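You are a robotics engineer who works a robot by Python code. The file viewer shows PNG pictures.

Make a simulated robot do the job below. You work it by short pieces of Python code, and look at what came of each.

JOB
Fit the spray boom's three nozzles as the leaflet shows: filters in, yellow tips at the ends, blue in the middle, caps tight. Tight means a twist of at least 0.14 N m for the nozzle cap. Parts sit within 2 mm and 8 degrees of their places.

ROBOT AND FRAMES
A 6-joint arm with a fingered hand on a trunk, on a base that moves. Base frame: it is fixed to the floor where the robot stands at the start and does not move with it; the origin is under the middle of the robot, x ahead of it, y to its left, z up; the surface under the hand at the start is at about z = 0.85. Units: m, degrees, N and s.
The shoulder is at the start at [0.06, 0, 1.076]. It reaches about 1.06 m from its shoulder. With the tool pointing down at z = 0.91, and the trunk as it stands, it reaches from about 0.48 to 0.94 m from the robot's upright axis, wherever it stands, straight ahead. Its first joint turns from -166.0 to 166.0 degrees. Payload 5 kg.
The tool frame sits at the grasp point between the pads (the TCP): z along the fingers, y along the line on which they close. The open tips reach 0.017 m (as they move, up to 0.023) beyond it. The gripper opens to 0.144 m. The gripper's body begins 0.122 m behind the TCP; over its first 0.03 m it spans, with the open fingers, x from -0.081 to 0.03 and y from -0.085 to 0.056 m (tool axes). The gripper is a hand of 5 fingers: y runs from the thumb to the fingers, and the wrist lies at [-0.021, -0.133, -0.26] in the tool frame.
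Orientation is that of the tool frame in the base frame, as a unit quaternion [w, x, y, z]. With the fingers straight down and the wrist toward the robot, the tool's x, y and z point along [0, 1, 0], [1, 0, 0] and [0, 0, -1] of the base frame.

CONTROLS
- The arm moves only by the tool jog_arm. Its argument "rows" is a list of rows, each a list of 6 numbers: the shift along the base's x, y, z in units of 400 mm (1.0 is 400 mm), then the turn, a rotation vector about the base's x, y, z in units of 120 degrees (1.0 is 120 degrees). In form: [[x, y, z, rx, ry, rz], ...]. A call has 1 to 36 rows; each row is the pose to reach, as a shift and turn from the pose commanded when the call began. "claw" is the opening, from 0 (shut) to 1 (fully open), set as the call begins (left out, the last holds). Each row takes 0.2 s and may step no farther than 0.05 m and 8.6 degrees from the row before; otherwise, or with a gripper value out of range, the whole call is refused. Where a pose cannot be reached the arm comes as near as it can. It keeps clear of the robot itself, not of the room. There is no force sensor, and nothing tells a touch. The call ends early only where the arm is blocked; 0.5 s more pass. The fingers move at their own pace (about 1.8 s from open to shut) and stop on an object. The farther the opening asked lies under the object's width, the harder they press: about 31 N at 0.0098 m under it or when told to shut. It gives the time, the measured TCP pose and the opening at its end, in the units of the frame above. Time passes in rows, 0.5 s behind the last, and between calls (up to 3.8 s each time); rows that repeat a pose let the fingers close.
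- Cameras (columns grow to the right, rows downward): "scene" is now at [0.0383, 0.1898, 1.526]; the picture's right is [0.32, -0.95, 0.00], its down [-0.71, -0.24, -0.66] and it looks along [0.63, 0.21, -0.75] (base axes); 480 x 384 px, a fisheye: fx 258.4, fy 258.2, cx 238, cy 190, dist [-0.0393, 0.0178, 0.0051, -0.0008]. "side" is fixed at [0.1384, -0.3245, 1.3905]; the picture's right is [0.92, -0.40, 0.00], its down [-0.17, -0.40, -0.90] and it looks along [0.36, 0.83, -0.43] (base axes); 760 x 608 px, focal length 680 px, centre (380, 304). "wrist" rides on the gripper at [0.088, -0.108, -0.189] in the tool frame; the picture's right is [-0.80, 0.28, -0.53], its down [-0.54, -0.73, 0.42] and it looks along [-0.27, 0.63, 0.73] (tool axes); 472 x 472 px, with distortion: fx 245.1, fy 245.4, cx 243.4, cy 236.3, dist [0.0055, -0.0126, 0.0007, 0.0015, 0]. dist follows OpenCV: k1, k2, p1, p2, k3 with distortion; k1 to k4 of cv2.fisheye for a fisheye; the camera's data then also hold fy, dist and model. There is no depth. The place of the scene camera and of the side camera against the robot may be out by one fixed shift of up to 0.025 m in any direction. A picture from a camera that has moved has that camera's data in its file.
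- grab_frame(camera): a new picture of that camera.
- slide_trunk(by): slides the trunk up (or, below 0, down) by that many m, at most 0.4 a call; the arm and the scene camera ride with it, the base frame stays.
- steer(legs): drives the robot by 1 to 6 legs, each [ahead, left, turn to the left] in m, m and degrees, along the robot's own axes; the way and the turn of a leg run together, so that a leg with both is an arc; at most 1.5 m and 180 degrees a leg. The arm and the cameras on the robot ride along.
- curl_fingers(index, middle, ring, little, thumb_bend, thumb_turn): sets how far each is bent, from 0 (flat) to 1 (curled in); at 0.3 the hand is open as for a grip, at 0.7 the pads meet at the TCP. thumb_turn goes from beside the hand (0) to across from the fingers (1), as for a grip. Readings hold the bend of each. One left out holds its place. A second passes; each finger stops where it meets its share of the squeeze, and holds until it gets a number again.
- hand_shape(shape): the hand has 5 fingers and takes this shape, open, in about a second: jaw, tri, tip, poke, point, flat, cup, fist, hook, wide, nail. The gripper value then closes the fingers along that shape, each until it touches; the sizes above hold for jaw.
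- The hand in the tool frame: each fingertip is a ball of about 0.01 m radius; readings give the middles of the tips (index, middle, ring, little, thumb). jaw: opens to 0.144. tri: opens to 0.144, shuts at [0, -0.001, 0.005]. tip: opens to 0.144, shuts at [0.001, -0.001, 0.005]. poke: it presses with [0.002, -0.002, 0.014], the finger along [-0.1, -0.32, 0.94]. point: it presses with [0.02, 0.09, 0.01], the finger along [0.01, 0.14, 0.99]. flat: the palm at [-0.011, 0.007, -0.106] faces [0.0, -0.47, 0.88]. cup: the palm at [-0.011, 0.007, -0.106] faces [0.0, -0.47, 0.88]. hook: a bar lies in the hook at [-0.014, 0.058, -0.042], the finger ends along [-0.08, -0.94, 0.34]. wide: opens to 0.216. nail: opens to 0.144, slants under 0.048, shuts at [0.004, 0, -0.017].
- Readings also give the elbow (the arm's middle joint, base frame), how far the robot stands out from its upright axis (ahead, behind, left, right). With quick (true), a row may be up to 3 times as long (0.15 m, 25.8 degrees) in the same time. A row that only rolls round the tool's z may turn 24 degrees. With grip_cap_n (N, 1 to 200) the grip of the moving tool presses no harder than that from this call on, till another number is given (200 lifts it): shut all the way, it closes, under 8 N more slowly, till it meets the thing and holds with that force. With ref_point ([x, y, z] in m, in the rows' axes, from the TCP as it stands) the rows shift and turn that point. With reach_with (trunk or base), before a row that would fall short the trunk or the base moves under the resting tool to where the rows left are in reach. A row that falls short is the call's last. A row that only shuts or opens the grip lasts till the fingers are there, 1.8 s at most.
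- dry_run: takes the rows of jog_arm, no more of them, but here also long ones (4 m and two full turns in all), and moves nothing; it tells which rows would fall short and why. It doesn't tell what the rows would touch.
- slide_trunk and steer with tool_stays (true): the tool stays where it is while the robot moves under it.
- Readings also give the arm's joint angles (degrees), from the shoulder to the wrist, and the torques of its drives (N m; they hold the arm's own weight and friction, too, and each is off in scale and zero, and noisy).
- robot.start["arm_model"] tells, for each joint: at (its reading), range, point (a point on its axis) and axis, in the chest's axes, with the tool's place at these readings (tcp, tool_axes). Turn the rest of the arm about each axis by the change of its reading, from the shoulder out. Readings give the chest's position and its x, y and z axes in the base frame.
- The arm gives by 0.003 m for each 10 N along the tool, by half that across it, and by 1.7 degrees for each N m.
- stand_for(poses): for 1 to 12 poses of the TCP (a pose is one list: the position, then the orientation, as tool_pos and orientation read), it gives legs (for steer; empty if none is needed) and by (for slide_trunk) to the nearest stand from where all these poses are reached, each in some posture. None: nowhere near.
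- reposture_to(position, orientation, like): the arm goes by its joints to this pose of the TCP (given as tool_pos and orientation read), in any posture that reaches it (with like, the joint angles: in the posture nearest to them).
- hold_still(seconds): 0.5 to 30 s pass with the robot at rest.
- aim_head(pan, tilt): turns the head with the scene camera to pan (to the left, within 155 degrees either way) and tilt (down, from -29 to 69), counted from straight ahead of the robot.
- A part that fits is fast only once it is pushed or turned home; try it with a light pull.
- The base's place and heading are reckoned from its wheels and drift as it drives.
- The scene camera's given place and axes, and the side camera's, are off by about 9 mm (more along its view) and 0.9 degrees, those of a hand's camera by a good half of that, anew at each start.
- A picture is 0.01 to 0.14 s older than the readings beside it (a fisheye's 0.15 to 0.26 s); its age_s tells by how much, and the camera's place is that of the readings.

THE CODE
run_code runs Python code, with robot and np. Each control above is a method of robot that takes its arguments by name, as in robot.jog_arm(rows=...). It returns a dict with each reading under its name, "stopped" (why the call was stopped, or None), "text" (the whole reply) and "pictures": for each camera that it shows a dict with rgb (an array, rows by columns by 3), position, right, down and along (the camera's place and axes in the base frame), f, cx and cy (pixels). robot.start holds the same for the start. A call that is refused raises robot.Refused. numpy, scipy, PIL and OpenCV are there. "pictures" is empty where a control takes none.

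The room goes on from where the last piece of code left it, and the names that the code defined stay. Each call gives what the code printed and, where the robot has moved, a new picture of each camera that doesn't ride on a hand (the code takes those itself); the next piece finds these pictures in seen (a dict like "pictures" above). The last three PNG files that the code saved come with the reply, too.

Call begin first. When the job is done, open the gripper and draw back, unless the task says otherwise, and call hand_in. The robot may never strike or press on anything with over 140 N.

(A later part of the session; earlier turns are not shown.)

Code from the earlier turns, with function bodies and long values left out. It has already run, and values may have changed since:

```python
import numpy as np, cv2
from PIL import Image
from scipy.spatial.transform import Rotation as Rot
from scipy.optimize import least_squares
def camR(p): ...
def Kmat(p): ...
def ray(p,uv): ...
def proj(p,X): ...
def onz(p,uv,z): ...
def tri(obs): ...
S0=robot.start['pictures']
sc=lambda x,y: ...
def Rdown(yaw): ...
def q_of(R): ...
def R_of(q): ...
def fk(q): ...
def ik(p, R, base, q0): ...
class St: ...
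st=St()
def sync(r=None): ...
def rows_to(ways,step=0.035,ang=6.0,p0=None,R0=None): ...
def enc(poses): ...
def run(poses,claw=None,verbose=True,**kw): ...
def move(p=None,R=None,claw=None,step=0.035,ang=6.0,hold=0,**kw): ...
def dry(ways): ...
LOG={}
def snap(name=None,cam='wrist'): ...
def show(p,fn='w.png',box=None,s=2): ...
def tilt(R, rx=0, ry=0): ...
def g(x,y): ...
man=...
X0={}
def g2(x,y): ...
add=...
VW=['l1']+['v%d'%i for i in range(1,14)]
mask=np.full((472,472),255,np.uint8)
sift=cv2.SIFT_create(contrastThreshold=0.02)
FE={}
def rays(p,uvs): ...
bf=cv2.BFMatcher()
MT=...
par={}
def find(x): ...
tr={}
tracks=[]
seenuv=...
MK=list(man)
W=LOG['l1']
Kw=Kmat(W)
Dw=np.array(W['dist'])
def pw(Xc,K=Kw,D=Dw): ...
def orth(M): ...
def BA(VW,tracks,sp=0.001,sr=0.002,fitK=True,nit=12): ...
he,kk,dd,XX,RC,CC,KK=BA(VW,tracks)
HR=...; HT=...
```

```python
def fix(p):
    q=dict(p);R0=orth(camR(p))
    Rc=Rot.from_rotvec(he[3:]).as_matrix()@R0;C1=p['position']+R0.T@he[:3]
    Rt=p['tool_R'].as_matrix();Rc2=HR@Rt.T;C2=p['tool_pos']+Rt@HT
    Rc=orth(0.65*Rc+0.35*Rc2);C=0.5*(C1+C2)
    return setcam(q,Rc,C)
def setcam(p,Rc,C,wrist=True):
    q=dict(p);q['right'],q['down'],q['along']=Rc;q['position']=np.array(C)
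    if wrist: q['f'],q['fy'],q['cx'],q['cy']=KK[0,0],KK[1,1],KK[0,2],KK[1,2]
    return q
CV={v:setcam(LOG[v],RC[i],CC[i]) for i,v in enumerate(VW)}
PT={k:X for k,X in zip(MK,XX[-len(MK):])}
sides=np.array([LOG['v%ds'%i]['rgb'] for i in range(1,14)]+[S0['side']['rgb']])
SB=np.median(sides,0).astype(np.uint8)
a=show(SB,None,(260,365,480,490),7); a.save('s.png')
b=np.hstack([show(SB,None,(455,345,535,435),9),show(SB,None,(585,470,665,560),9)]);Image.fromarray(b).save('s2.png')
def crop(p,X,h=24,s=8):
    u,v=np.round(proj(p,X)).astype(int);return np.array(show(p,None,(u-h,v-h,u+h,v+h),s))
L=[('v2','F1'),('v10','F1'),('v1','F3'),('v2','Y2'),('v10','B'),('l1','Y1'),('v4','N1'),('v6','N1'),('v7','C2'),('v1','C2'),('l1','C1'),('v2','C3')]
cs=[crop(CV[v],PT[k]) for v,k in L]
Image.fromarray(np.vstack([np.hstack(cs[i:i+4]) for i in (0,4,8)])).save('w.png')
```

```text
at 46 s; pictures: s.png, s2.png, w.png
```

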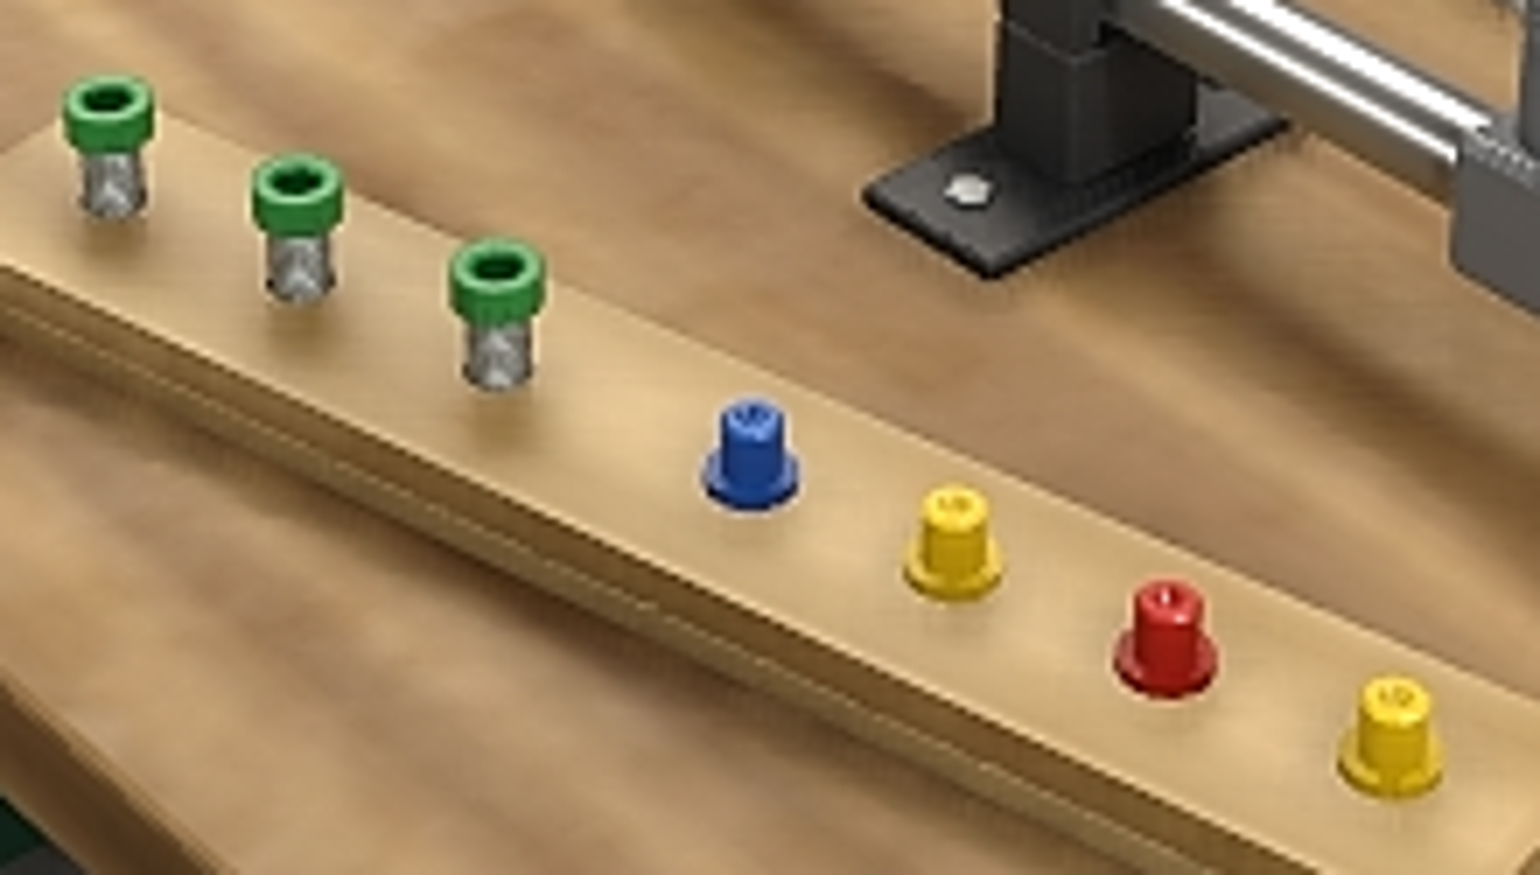

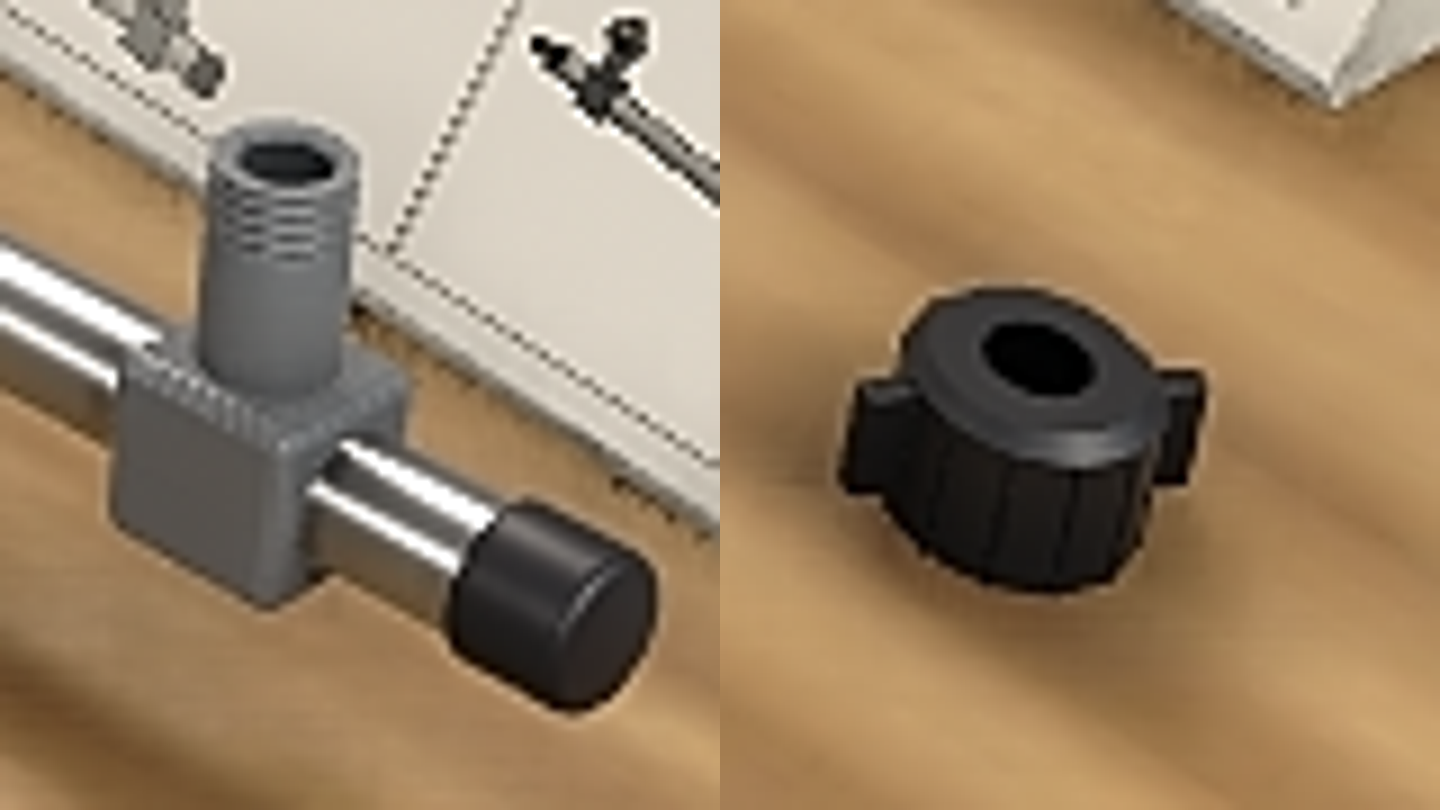

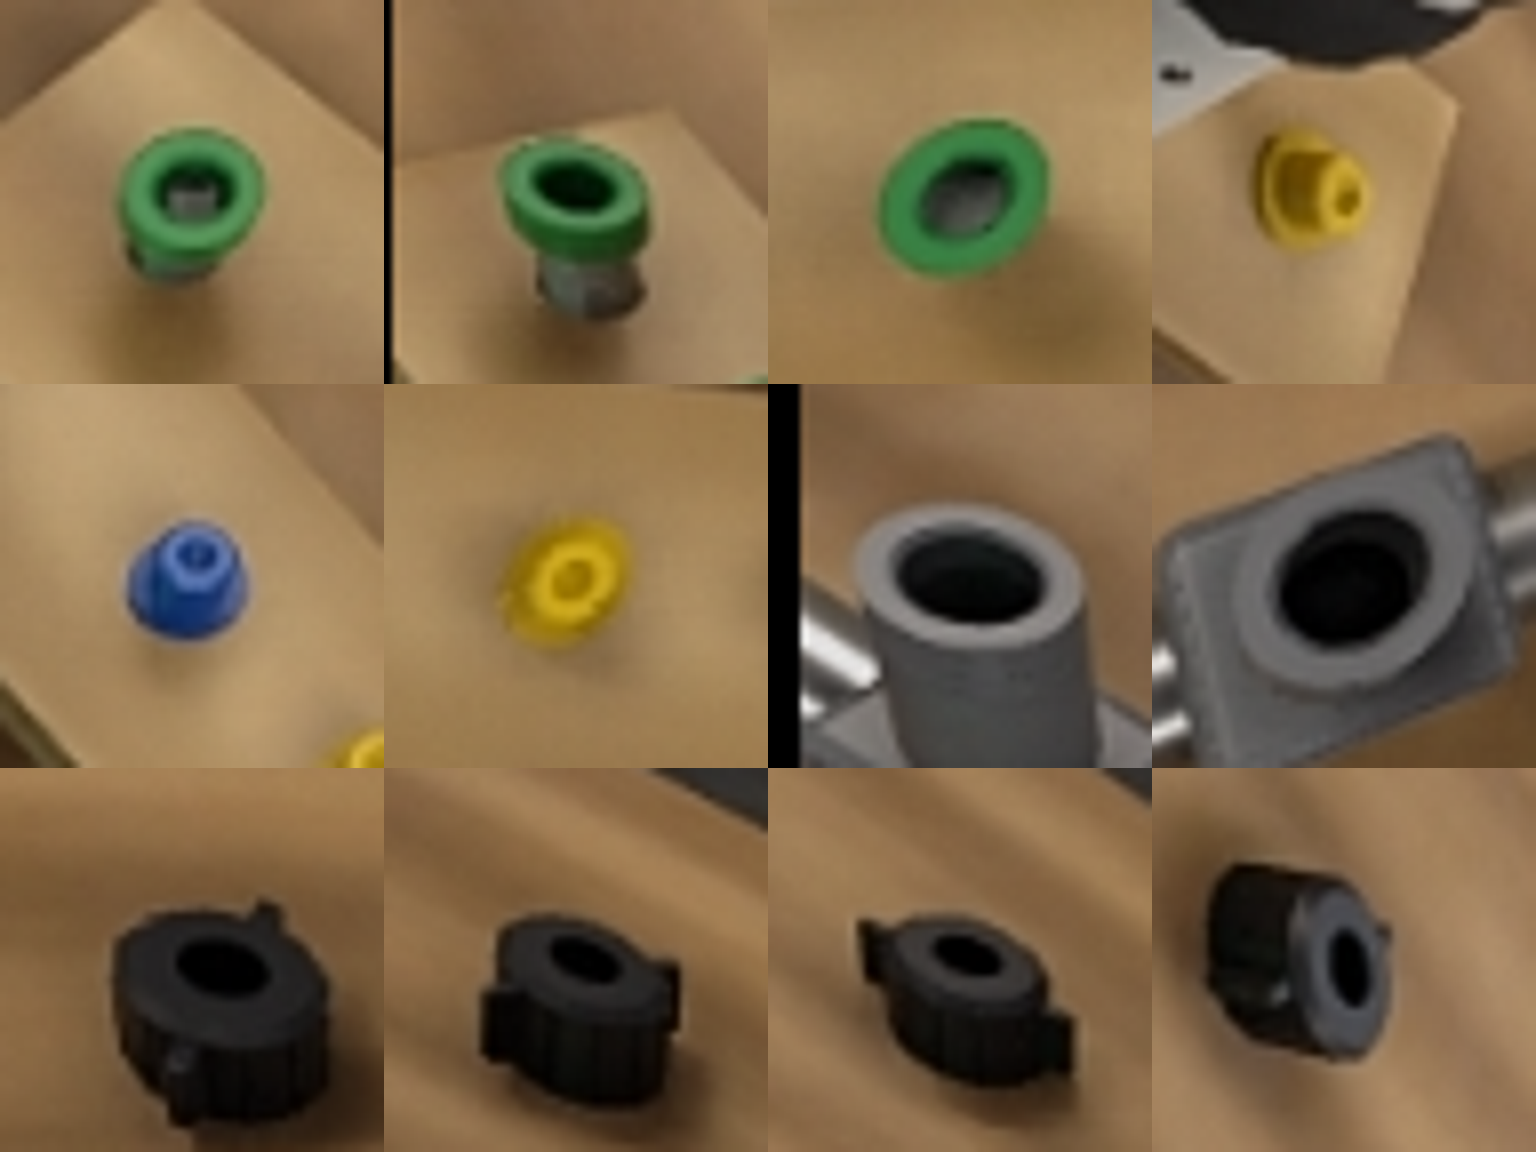

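```python
from scipy.ndimage import map_coordinates,gaussian_filter
sp_={'F1':(260+108/7-.5,365+98/7-.5),'F2':(260+297/7-.5,365+178/7-.5),'F3':(260+497/7-.5,365+264/7-.5),'B':(260+752/7-.5,365+417/7-.5),'Y1':(260+955/7-.5,365+504/7-.5),'R':(260+1167/7-.5,365+600/7-.5),'Y2':(260+1396/7-.5,365+697/7-.5),
'boltR':(260+968/7-.5,365+188/7-.5),'N3':(455+285/9-.5,345+160/9-.5),'C3':(585+(1037-720)/9-.5,470+358/9-.5),'N1':(270.8,256),'N2':(361,299.5),'C1':(426,286),'leafBL':(438,340)}
SD=dict(S0['side']);SD['rgb']=SB;SD['cx']=379.5;SD['cy']=303.5
def campert(p,x,wrist=False): return setcam(p,Rot.from_rotvec(x[3:6]).as_matrix()@orth(camR(p)),p['position']+x[:3],wrist)
def pnp(p,X,uv,sp=0.05,sr=0.05,spx=0.4):
    f=lambda x:np.r_[((proj(campert(p,x),X)-uv)/spx).ravel(),x[:3]/sp,x[3:]/sr]
    s=least_squares(f,np.zeros(6),loss='soft_l1',x_scale=0.001);return campert(p,s.x),s.x
SC,x=pnp(SD,np.array([PT[k] for k in sp_]),np.array(list(sp_.values())))
print(x)
for k in sp_: print(k,(proj(SC,PT[k])-sp_[k]).round(1),end='; ')
# circle edge measurement
def edge_pts(p,c,r,angs,srch=2.0,sign=0,chan=None,axis=None):
    a=np.radians(angs);E=np.c_[np.cos(a),np.sin(a),0*a]
    if axis is not None: E=E@axis.T
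    uv=proj(p,c+r*E);T=np.c_[-np.sin(a),np.cos(a),0*a]
    if axis is not None: T=T@axis.T
    t=proj(p,c+r*E+1e-4*T)-uv;t/=np.linalg.norm(t,axis=1)[:,None];n=np.c_[t[:,1],-t[:,0]]
    o=proj(p,c+(r+1e-4)*E)-uv;n*=np.sign((n*o).sum(1))[:,None]
    s=np.arange(-srch-.5,srch+.501,0.1);S=uv[:,None,:]+s[None,:,None]*n[:,None,:]
    im=p['rgb'].astype(float)
    x0,y0=np.maximum(np.floor(S.reshape(-1,2).min(0)).astype(int)-6,0);x1,y1=np.ceil(S.reshape(-1,2).max(0)).astype(int)+6
    im=im[y0:y1,x0:x1]
    chs=[im@np.array(chan,float)] if chan is not None else [im[...,i] for i in range(3)]
    V=np.array([map_coordinates(c_,[S[...,1]-y0,S[...,0]-x0],order=3,mode='nearest') for c_ in chs])
    G=V[:,:,10:]-V[:,:,:-10];G=np.sqrt((G**2).sum(0)) if sign==0 else sign*G.sum(0)
    j=G.argmax(1);ok=(j>0)&(j<G.shape[1]-1);return uv+s[5:-5][j][:,None]*n,n,G.max(1)*ok
def inview(p,X,m=14):
    if (X-p['position'])@p['along']<0.05: return False
    u,v=proj(p,X);h,w=p['rgb'].shape[:2]
    if not(m<u<w-m and m<v<h-m): return False
    return True if p.get('cam')!='wrist' else mask[int(v),int(u)]>0
def fit_circle(cams,c,r,sign=0,chan=None,part='all',nit=4,fixr=False,fixz=False,verbose=False,half=75):
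    x=np.r_[c,r]
    for it in range(nit):
        obs=[]
        for p in cams:
            az=np.degrees(np.arctan2(*(x[:3]-p['position'])[1::-1]))
            angs=np.arange(0,360,10) if part=='all' else az+np.arange(-half,half+1,10)+(180 if part=='near' else 0)
            e,n,w=edge_pts(p,x[:3],x[3],angs,2.5 if it<2 else 1.2,sign,chan);obs.append((p,np.radians(angs),e,n,np.sqrt(np.clip(w/ (np.median(w)+1e-6),0,1))))
        def f(y):
            return np.r_[np.concatenate([w*((proj(p,y[:3]+y[3]*np.c_[np.cos(a),np.sin(a),0*a])-e)*n).sum(1) for p,a,e,n,w in obs])/0.25,(y[3]-r)*(1e6 if fixr else 0),(y[2]-c[2])*(1e6 if fixz else 0)]
        s=least_squares(f,x,loss='cauchy',x_scale=1e-3);x=s.x
    if verbose: print([round(float(np.median(np.abs(((proj(p,x[:3]+x[3]*np.c_[np.cos(a),np.sin(a),0*a])-e)*n).sum(1)))),2) for p,a,e,n,w in obs])
    return x
print()
for k in ('N1','N2','N3'):
    cams=[CV[v] for v in man[k] if inview(CV[v],PT[k])]
    x=fit_circle(cams,PT[k],0.007,1,(1,1,1),verbose=True);print(k,x);PT[k]=x[:3]
for k in ('F1','F2','F3'):
    cams=[CV[v] for v in man[k] if inview(CV[v],PT[k])]
    x=fit_circle(cams,PT[k],0.005,1,(0,1,0),verbose=True);print(k,x);PT[k]=x[:3]
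    print('  outer',fit_circle(cams,PT[k],0.009,1,(1,-.6,0),'far',fixz=True,half=85))
for k in ('C1','C2','C3'):
    cams=[CV[v] for v in VW if inview(CV[v],PT[k])]
    x=fit_circle(cams,PT[k],0.0065,1,(1,1,1),verbose=True);print(k,x);PT[k]=x[:3]
```

```text
[-0.0017 -0.0193  0.0016 -0.0095 -0.0135  0.0188]
F1 [-0.3 -0.8]; F2 [-0.5 -0.1]; F3 [-0.1  0.4]; B [0.3 2.3]; Y1 [0.1 1.2]; R [0.2 1.9]; Y2 [-0.2 -0.8]; boltR [0.3 0.7]; N3 [ 0.4 -1.1]; C3 [-2.2 -1.1]; N1 [-0.3 -2.5]; N2 [ 0.9 -0. ]; C1 [0.2 1.8]; leafBL [-0.  -0.2]; 
[0.1, 0.11, 0.19, 0.19, 0.25, 0.2, 0.19]
N1 [0.4299 0.777  0.949  0.007 ]
[0.1, 0.1, 0.15, 0.1, 0.3, 0.1, 0.2, 0.1, 0.1]
N2 [0.5078 0.5393 0.9483 0.007 ]
[0.1, 0.1, 0.1, 0.1, 0.1, 0.1]
N3 [0.5856 0.3012 0.9483 0.007 ]
[0.11, 0.19, 0.3, 0.19, 0.3, 0.2]
F1 [0.3438 0.4607 0.89   0.0049]
  outer [0.3438 0.461  0.89   0.0092]
[0.2, 0.1, 0.21, 0.2, 0.5, 0.16, 0.12]
F2 [0.3693 0.4174 0.8899 0.0049]
  outer [0.3693 0.4177 0.8899 0.0091]
[0.21, 0.1, 0.3, 0.2, 0.35, 0.19, 0.19]
F3 [0.3947 0.3742 0.8903 0.0049]
  outer [0.3949 0.3745 0.8903 0.009 ]
[0.1, 0.2, 0.1, 0.14, 0.1, 0.2, 0.1, 0.2]
C1 [0.7091 0.7019 0.8722 0.0063]
[0.1, 0.09, 0.11, 0.05, 0.1, 0.1, 0.11, 0.09, 0.19, 0.11, 0.2]
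C2 [0.7365 0.6189 0.8719 0.0064]
[0.09, 0.1]
C3 [0.6261 0.0783 0.872  0.0064]
at 46 s; pictures: none, as the robot has not moved
```

```python
def refine_cam(p,circs,sp=0.02,sr=0.02,nit=3,wrist=False,verbose=True):
    x=np.zeros(6)
    for it in range(nit):
        q=campert(p,x);obs=[]
        for c,r,sign,chan in circs:
            a=np.arange(0,360,15);e,n,w=edge_pts(q,c,r,a,2.5 if it==0 else 1.2,sign,chan);a=np.radians(a);obs.append((c+r*np.c_[np.cos(a),np.sin(a),0*a],e,n,(w>0)*1.))
        X=np.vstack([o[0] for o in obs]);E=np.vstack([o[1] for o in obs]);N=np.vstack([o[2] for o in obs]);Wt=np.concatenate([o[3] for o in obs])
        f=lambda x:np.r_[Wt*((proj(campert(p,x),X)-E)*N).sum(1)/0.4,x[:3]/sp,x[3:]/sr]
        s=least_squares(f,x,loss='cauchy',x_scale=1e-3);x=s.x
    if verbose: print('cam corr',x[:3]*1000,np.degrees(x[3:]),'res',np.median(np.abs(s.fun[:-6]))*.4)
    return campert(p,x)
use=['F1','F2','F3','boltR','N3','C3','N1','N2','C1','leafBL']
SC,x=pnp(SD,np.array([PT[k] for k in use]),np.array([sp_[k] for k in use]))
for k in use: print(k,(proj(SC,PT[k])-sp_[k]).round(1),end='; ')
circ=[(PT[k],.007,1,(1,1,1)) for k in('N1','N2','N3')]+[(PT[k],.0049,1,(0,1,0)) for k in('F1','F2','F3')]+[(PT[k],.0064,1,(1,1,1)) for k in('C1','C3')]
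SC=refine_cam(SC,circ)
for k in ('B','Y1','R','Y2'):
    print(k,tri([(CV[v],uv) for v,uv in man[k].items()]+[(SC,sp_[k])]*2)[0])
def overlay(p,circs,c,h=20,s=10,pts=(),col=(255,0,255)):
    u,v=np.round(proj(p,c)).astype(int);im=np.array(show(p,None,(u-h,v-h,u+h,v+h),s))
    a=np.radians(np.arange(0,360,10))
    for cc in circs:
        E=np.c_[np.cos(a),np.sin(a),0*a]
        if len(cc)>2: E=E@cc[2].T
        uv=(proj(p,np.array(cc[0])+cc[1]*E)-[u-h,v-h]+.5)*s-.5
        for w in uv: cv2.circle(im,(int(w[0]*16),int(w[1]*16)),16,col,-1,cv2.LINE_AA,4)
    for X in pts:
        w=(proj(p,X)-[u-h,v-h]+.5)*s-.5;cv2.drawMarker(im,(int(round(w[0])),int(round(w[1]))),(0,255,255),cv2.MARKER_CROSS,12,1)
    return im
def grid(ims,n,fn='w.png'):
    ims=[np.array(i) for i in ims]
    while len(ims)%n: ims.append(ims[0]*0)
    Image.fromarray(np.vstack([np.hstack(ims[i:i+n]) for i in range(0,len(ims),n)])).save(fn)
Z=lambda z:np.array([0,0,z])
for k in ('B','Y1','R','Y2'): PT[k]=tri([(CV[v],uv) for v,uv in man[k].items()]+[(SC,sp_[k])]*2)[0]
mf=lambda c:[(c,.009),(c-Z(.006),.009),(c-Z(.022),.006)]
mt=lambda c:[(c,.0052),(c-Z(.011),.008),(c-Z(.013),.008)]
mc=lambda c:[(c,.0064),(c-Z(.002),.016),(c-Z(.020),.016)]
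mn=lambda c:[(c,.007),(c,.0105),(c-Z(.032),.0105)]
grid([overlay(SC,mf(PT['F3']),PT['F3']-Z(.01)),overlay(CV['v10'],mf(PT['F2']),PT['F2']-Z(.01)),overlay(SC,mt(PT['Y2']),PT['Y2']),overlay(SC,mt(PT['B']),PT['B']),
overlay(CV['v10'],mt(PT['B']),PT['B']),overlay(CV['v2'],mt(PT['Y2']),PT['Y2']),overlay(SC,mc(PT['C3']),PT['C3']-Z(.01)),overlay(CV['v7'],mc(PT['C2']),PT['C2']-Z(.01)),
overlay(SC,mn(PT['N3']),PT['N3']-Z(.015)),overlay(SC,mn(PT['N1']),PT['N1']-Z(.015)),overlay(CV['v4'],mn(PT['N1']),PT['N1']-Z(.005)),overlay(CV['v3'],mt(PT['B']),PT['B'])],4)
```

```text
F1 [-0.1 -0.1]; F2 [-0.1  0.2]; F3 [-0.3 -0.1]; boltR [0.7 1.5]; N3 [ 0.1 -0.1]; C3 [-0.1 -0.3]; N1 [-0.2 -1.2]; N2 [0.4 0.7]; C1 [-0.1  0. ]; leafBL [ 0.2 -0.1]; cam corr [0.7614 3.1134 4.8977] [ 0.3334 -0.0385 -0.1447] res 0.11659690302780197
B [0.4259 0.3227 0.8796]
Y1 [0.4488 0.2836 0.8811]
R [0.4713 0.2454 0.8804]
Y2 [0.4948 0.2065 0.8813]
at 46 s; pictures: w.png
```

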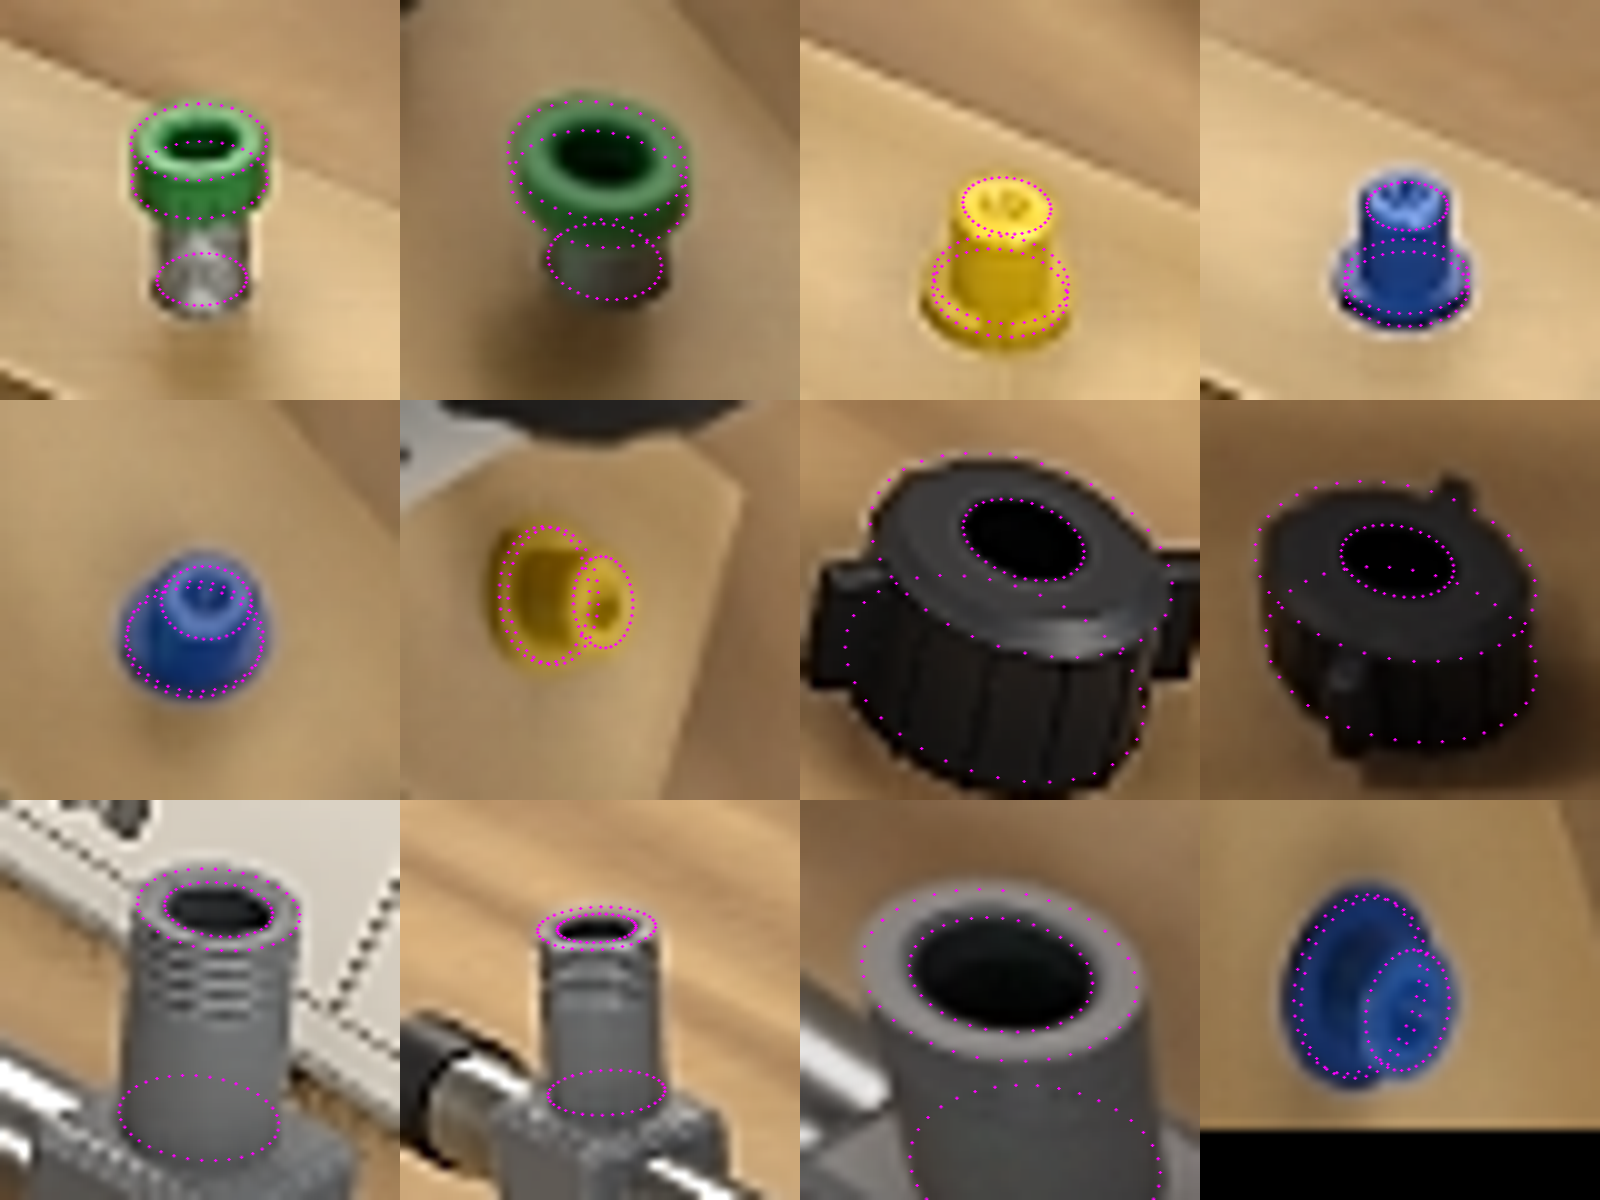

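```python
move([0.47,0.28,1.06],Rdown(20),hold=1)
iw=[];isd=[]
for sh in ('tip','nail','tri'):
    r=robot.hand_shape(shape=sh);st.last=r
    print(sh,r['grip_width'],r['bend'],r['fingertips'])
    for c in (0.3,0.125,0.0):
        r=move(claw=c,hold=2,verbose=False);print('  ',c,r['grip_width'],r['bend'],r['fingertips'])
        if c in (0.125,):
            p=snap(sh+'w');iw.append(show(p,None,(150,170,400,420),2.1))
            p=snap(sh+'s','side');u,v=proj(SC,st.p);isd.append(show(p,None,(round(u)-87,round(v)-135,round(u)+88,round(v)+40),3))
grid(iw+isd,3)
```

```text
at [0.4685 0.2815 1.0596] err mm [-1.5  1.5 -0.4] deg [ 0.03 -0.16  0.04] w 0.1439 q [36.3, -0.5, 0.0, 99.5, 10.4, 62.5, -65.5]
tip 0.1376 [0.31, 0.91, 0.93, 0.93, 0.31, 0.97] [[0.0025, 0.08, 0.0037], [-0.0134, -0.0053, -0.063], [-0.0359, -0.0108, -0.0726], [-0.053, -0.0129, -0.082], [-0.0001, -0.0836, 0.0024]]
   0.3 0.0439 [0.58, 0.93, 0.95, 0.96, 0.58, 1.0] [[-0.0004, 0.0314, 0.0051], [-0.0125, -0.0058, -0.0672], [-0.0345, -0.0104, -0.0794], [-0.0519, -0.0122, -0.0886], [0.0004, -0.0331, 0.0044]]
   0.125 0.0183 [0.65, 0.93, 0.95, 0.96, 0.65, 1.0] [[0.0015, 0.0183, 0.0057], [-0.0125, -0.0046, -0.0672], [-0.0345, -0.0104, -0.0794], [-0.0519, -0.0122, -0.0886], [-0.0001, -0.0199, 0.005]]
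   0.0 0.0 [0.7, 0.97, 0.98, 0.99, 0.71, 1.0] [[0.0024, 0.0046, 0.0062], [-0.012, -0.006, -0.0751], [-0.0346, -0.0096, -0.0852], [-0.051, -0.0099, -0.0942], [0.0, -0.0088, 0.0036]]
nail 0.1344 [0.32, 0.93, 0.96, 0.97, 0.33, 0.98] [[-0.0013, 0.075, 0.006], [-0.0122, -0.0057, -0.068], [-0.0351, -0.0101, -0.0799], [-0.0521, -0.0104, -0.0901], [-0.0002, -0.0774, 0.004]]
   0.3 0.0422 [0.69, 0.93, 0.95, 0.96, 0.48, 1.0] [[0.0033, 0.0309, -0.0159], [-0.013, -0.0049, -0.0672], [-0.0355, -0.0109, -0.0784], [-0.0518, -0.0125, -0.0882], [0.0022, -0.0332, -0.0169]]
   0.125 0.018 [0.73, 0.93, 0.95, 0.96, 0.5, 1.0] [[0.0044, 0.0194, -0.0167], [-0.0119, -0.0059, -0.0669], [-0.0358, -0.0093, -0.0793], [-0.0518, -0.0125, -0.0882], [0.0027, -0.0197, -0.018]]
   0.0 0.0002 [0.76, 0.96, 0.98, 0.99, 0.58, 1.0] [[0.0068, 0.0051, -0.0156], [-0.0115, -0.0058, -0.0738], [-0.034, -0.0102, -0.0847], [-0.0505, -0.0109, -0.0932], [0.0022, -0.0075, -0.0186]]
tri 0.1316 [0.32, 0.37, 0.96, 0.97, 0.33, 0.98] [[0.0107, 0.0766, 0.007], [-0.0134, 0.0704, 0.0062], [-0.0352, -0.009, -0.0806], [-0.0521, -0.0112, -0.09], [-0.0011, -0.0769, 0.004]]
   0.3 0.042 [0.58, 0.58, 0.95, 0.96, 0.59, 1.0] [[0.0116, 0.0306, 0.0055], [-0.0127, 0.0324, 0.0072], [-0.0344, -0.0104, -0.0792], [-0.0518, -0.0125, -0.0877], [-0.0001, -0.0326, 0.0042]]
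   0.125 0.0159 [0.65, 0.65, 0.95, 0.96, 0.66, 1.0] [[0.0117, 0.0194, 0.0066], [-0.0119, 0.0194, 0.0047], [-0.0344, -0.0104, -0.0792], [-0.0521, -0.0109, -0.0882], [-0.0006, -0.0198, 0.0038]]
   0.0 0.0 [0.71, 0.72, 0.99, 1.0, 0.71, 1.0] [[0.0127, 0.0051, 0.0055], [-0.0162, 0.0043, 0.0036], [-0.0345, -0.0099, -0.0866], [-0.0511, -0.0098, -0.0948], [-0.0006, -0.0032, 0.0021]]
at 69 s; pictures: scene, side, w.png
```

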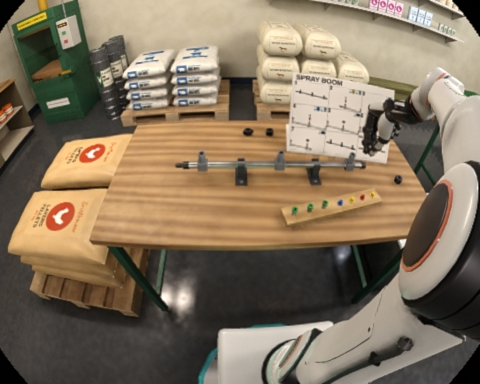

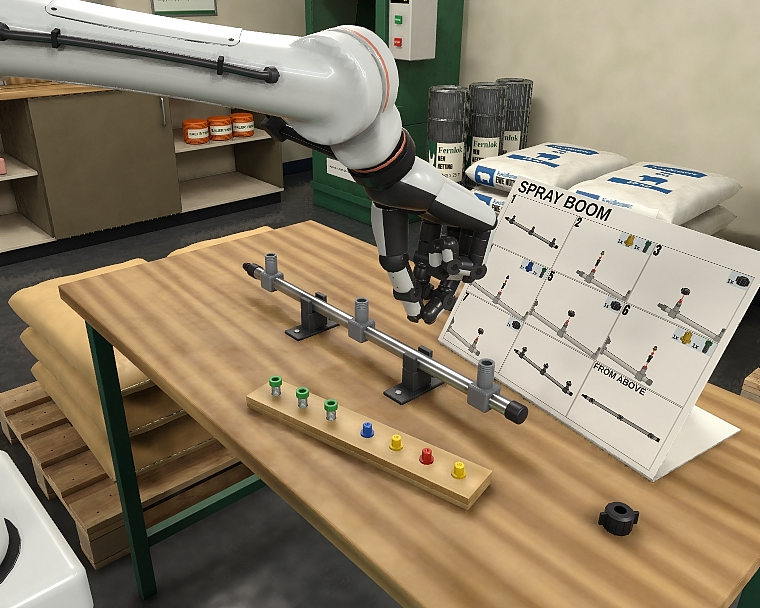

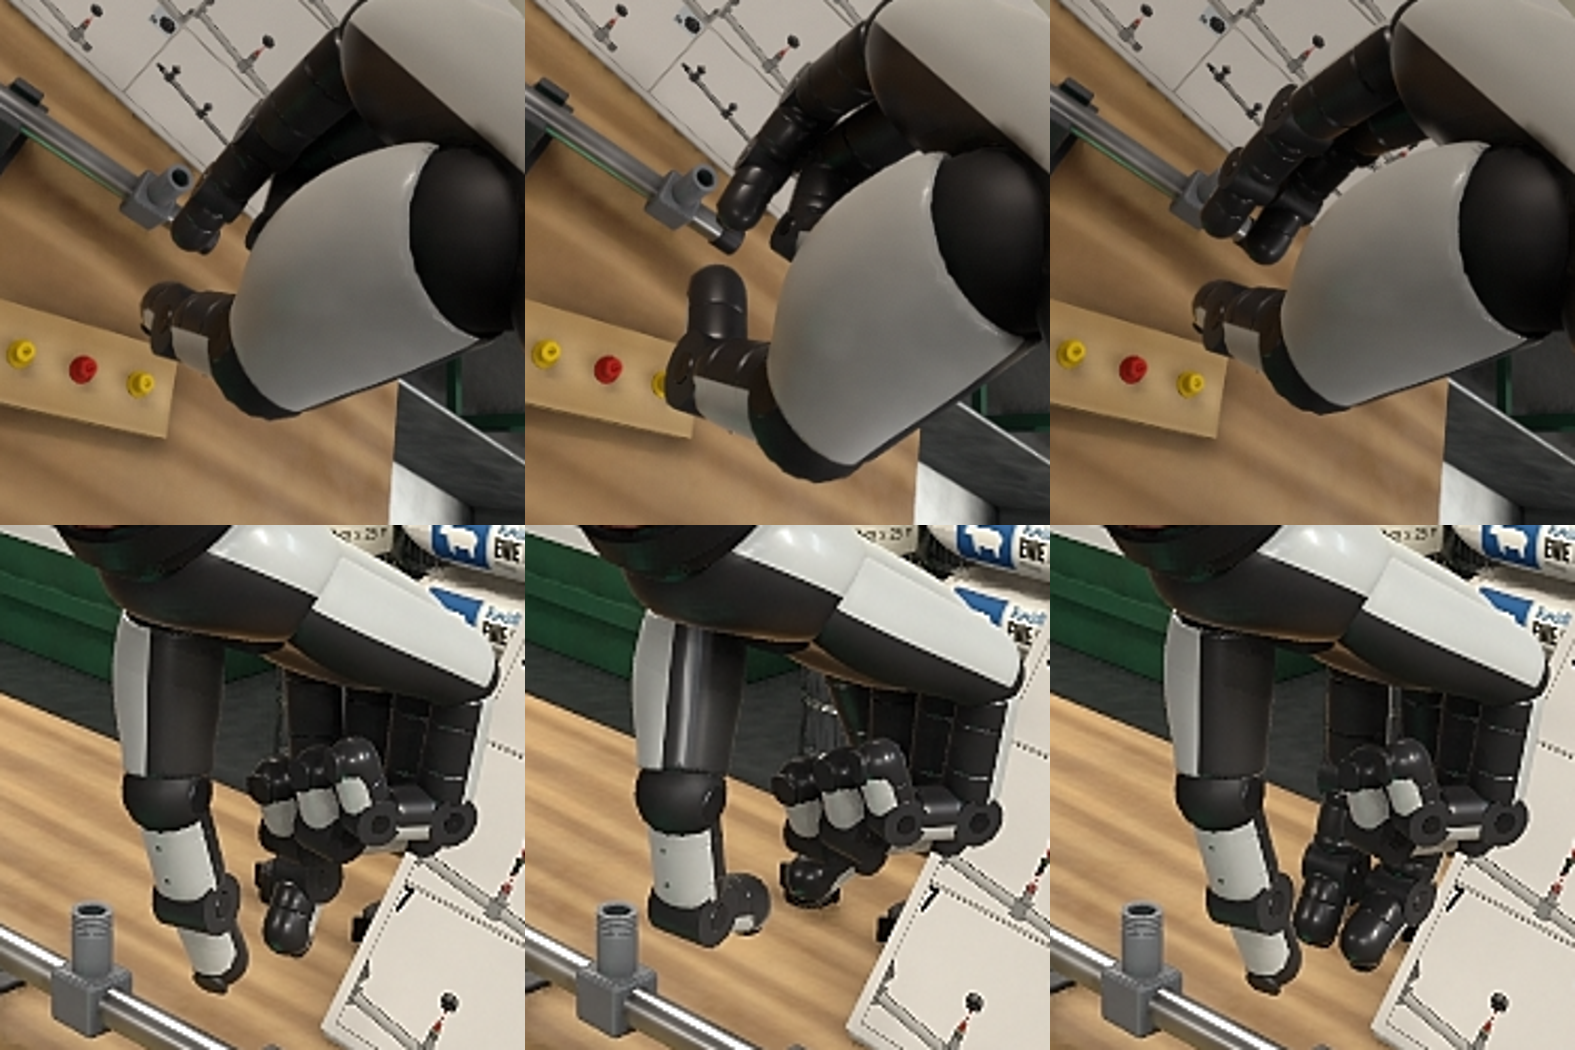

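```python
Xs=XX[:-len(MK)]
sel=(Xs[:,2]>0.87)&(Xs[:,2]<1.13)&(Xs[:,0]>0.64)&(Xs[:,0]<0.92)&(Xs[:,1]>0.1)&(Xs[:,1]<0.58)
Q=Xs[sel]
for it in range(5):
    c=Q.mean(0);n=np.linalg.svd(Q-c)[2][2];d=(Q-c)@n;Q=Q[np.abs(d)<max(2.5*d.std(),0.002)]
n*=np.sign(n[2]);LN,LC=n,c;print(len(Q),LC,LN,d.std())
def onplane(p,uv,c,n):
    o,d=ray(p,uv);return o+d*((c-o)@n)/(d@n)
for uv in [(438,340),(653,481),(518,176)]: print(onplane(SC,uv,LC,LN))
print('N3 dist',(PT['N3']-LC)@LN,'N2',(PT['N2']-LC)@LN)
st.last=robot.hand_shape(shape='tip');move(claw=0.2,hold=1,verbose=False)
def rect(p,s=2500):
    ex=np.cross([0,0,1.],LN);ex/=np.linalg.norm(ex);ey=np.cross(LN,ex)
    if ex[1]>0: ex=-ex
    if ey[2]<0: ey=-ey
    o=onplane(SC,(438,340),LC,LN)
    U,V=np.meshgrid(np.arange(0,0.43,1/s),np.arange(0.31,0,-1/s));X=o+U[...,None]*ex+V[...,None]*ey
    Xc=(X.reshape(-1,3)-p['position'])@camR(p).T;uv=pw(Xc,KK).reshape(U.shape+(2,)).astype(np.float32)
    return cv2.remap(p['rgb'],uv[...,0],uv[...,1],cv2.INTER_CUBIC)
move([0.60,0.30,1.03],Rdown(-15),hold=2);a=rect(fix(snap('l2')))
move([0.63,0.14,1.03],Rdown(-15),hold=2);b=rect(fix(snap('l3')))
grid([a,b],1)
```

```text
254 [0.7538 0.4277 1.0117] [-0.8536 -0.1469  0.4998] 0.0006977298934013213
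[0.6435 0.5301 0.8535]
[0.7148 0.1155 0.8534]
[0.7905 0.5566 1.1123]
N3 dist 0.1304706776365572 N2 0.16186906004889942
at [0.5997 0.3005 1.0285] err mm [-0.3  0.5 -1.5] deg [ 0.11  0.23 -0.21] w 0.0264 q [22.6, 15.6, 0.0, 84.3, -23.3, 51.6, 2.5]
at [0.6278 0.1384 1.0262] err mm [-2.2 -1.6 -3.8] deg [ 0.02  0.16 -0.21] w 0.0264 q [37.8, 26.2, 0.0, 69.9, -11.4, 55.1, -20.0]
at 76 s; pictures: scene, side, w.png
```

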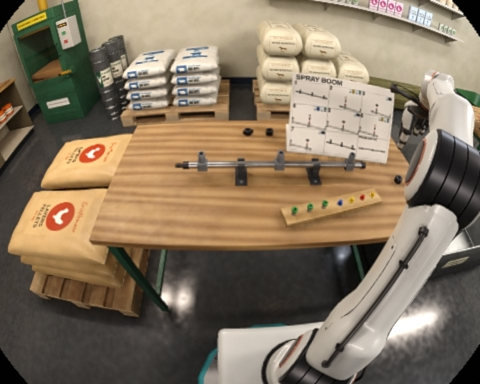

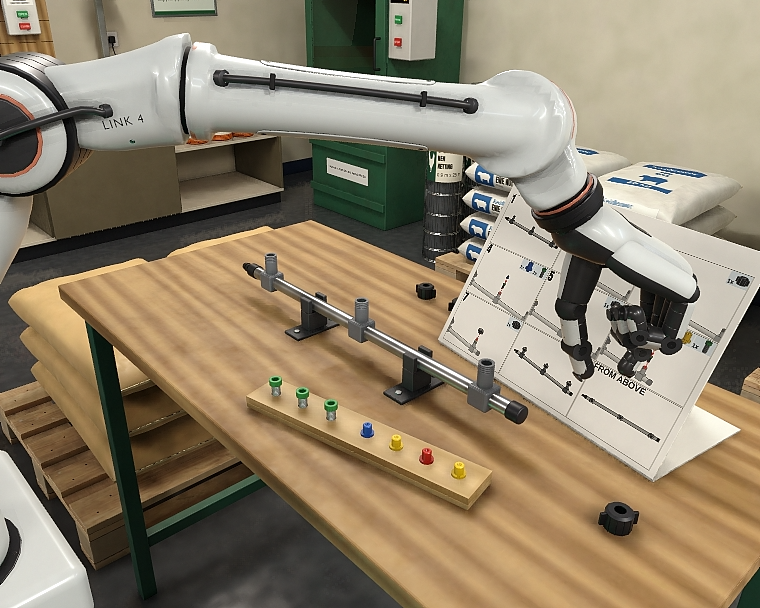

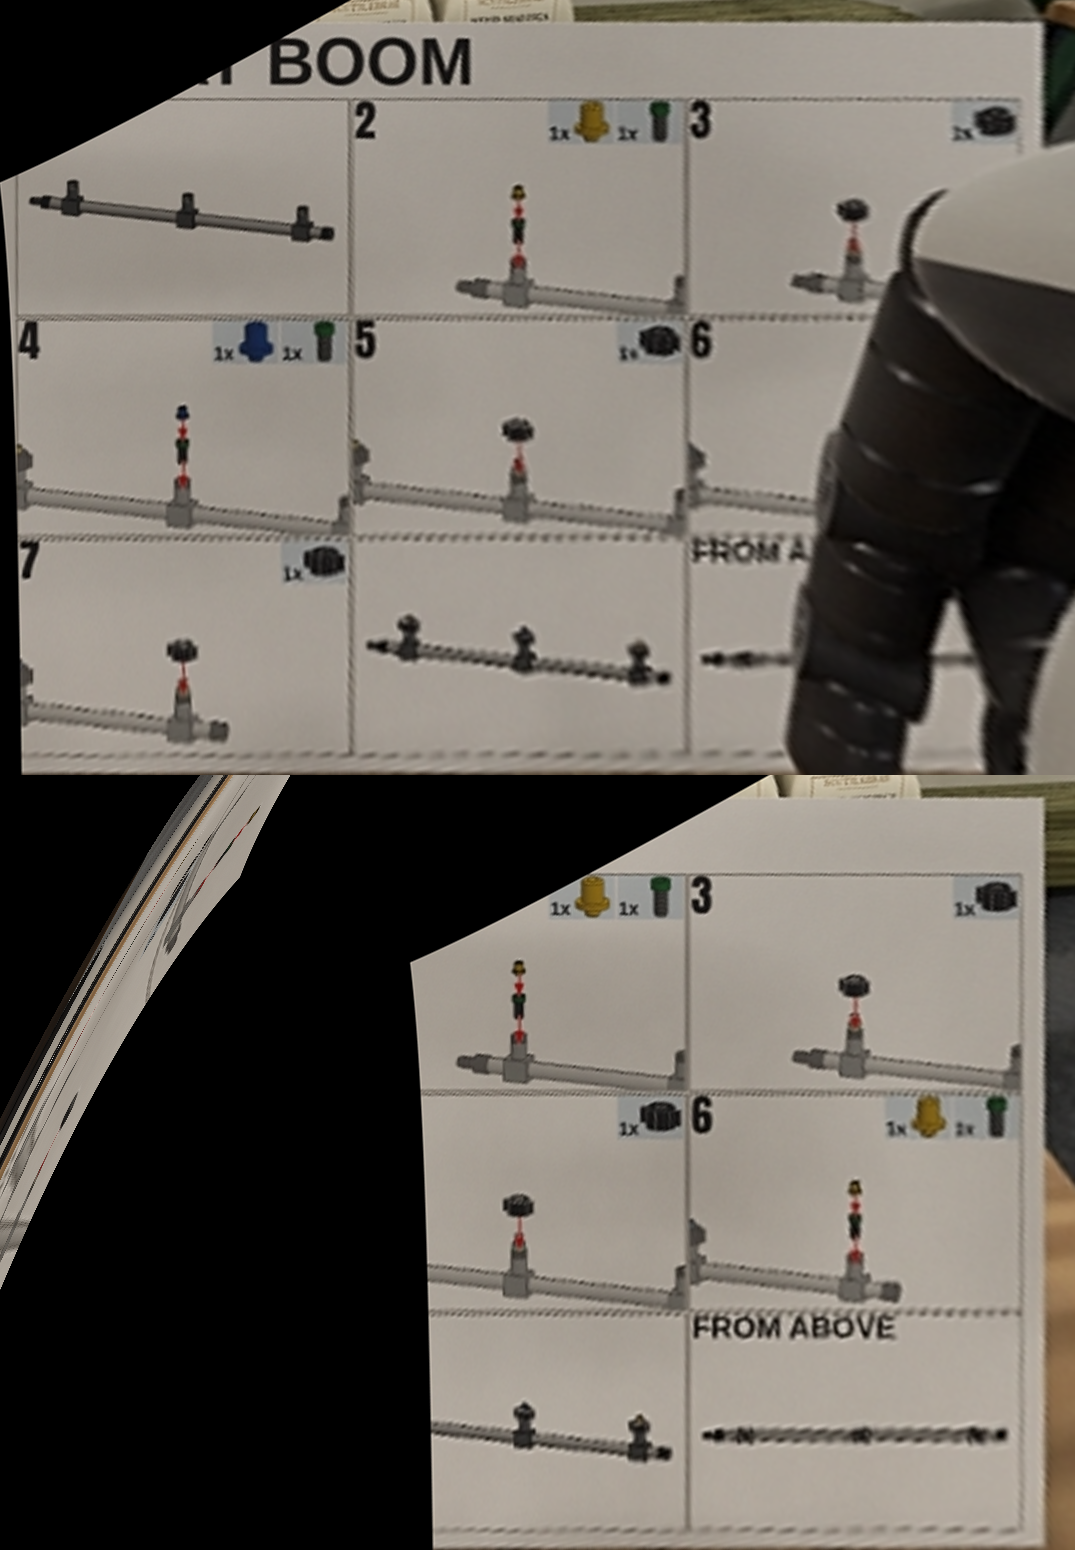

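```python
def ballc(p,c,r=0.01):
    d=c-p['position'];d/=np.linalg.norm(d);a=np.cross(d,[0,0,1.]);a/=np.linalg.norm(a);return (c,r,np.array([a,np.cross(d,a),d]).T)
# map for visual localisation of the wrist camera
MAPX=[];MAPD=[]
for ti,(X_,o,_) in enumerate(tracks[:-len(MK)]):
    er=[np.linalg.norm(proj(CV[v],XX[ti])-uv) for v,uv in o.items()]
    if max(er)>0.8: continue
    for v,uv in o.items():
        i=np.argmin(np.linalg.norm(FE[v][0]-uv,axis=1));MAPX.append(ti);MAPD.append(FE[v][1][i])
MAPX=np.array(MAPX);MAPD=np.array(MAPD)
def look(name=None):
    w=fix(snap(name));s=dict(SC);s['rgb']=snap(name+'s' if name else None,'side')['rgb'];return w,s
def toolpose(w):
    Rt=camR(w).T@HR;return w['position']-Rt@HT,Rt
def tipsW(w,idx=(0,4)):
    tp,Rt=toolpose(w);return [tp+Rt@w['tips'][i] for i in idx]
YF=30.7
move([0.5,0.3,1.05],Rdown(YF),verbose=False)
move(PT['F1']+Z(0.12),Rdown(YF),claw=0.24)
r=move(PT['F1']+Z(0.045),hold=1,step=0.02)
for i in range(3):
    r=robot.hold_still(seconds=0.5);st.last=r;print((np.array(r['tool_pos'])-st.p)*1000,r['chest position'],r['joint angles'])
print(r['fingertips'])
w,s=look('a1')
grid([overlay(p,[ballc(p,t) for t in tipsW(w)]+mf(PT['F1']),PT['F1']+Z(0.02),h=50,s=8) for p in (w,s)],2)
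```

```text
at [0.3405 0.4591 1.0098] err mm [-3.3 -1.6 -0.2] deg [ 0.    0.   -0.03] w 0.0319 q [14.7, -21.4, 0.0, 126.0, 9.7, 51.1, -52.5]
at [0.3428 0.4606 0.9339] err mm [-1.  -0.1 -1.1] deg [ 0.    0.   -0.03] w 0.0319 q [14.6, -17.4, 0.0, 133.8, 19.6, 38.5, -57.1]
[-1.0073  0.0359 -0.9788] [-0.1336, 0.3318, 0.9906] [14.5, -17.5, 0.0, 133.8, 19.6, 38.5, -57.1]
[-1.0073  0.0359 -0.8788] [-0.1336, 0.3318, 0.9906] [14.5, -17.5, 0.0, 133.8, 19.6, 38.5, -57.1]
[-1.0073  0.0359 -0.8788] [-0.1336, 0.3318, 0.9906] [14.5, -17.5, 0.0, 133.8, 19.6, 38.5, -57.1]
[[-0.0002, 0.0275, 0.0059], [-0.0132, -0.0047, -0.0673], [-0.0357, -0.0098, -0.0786], [-0.0518, -0.0114, -0.0864], [0.0009, -0.0294, 0.0042]]
at 83 s; pictures: scene, side, w.png
```

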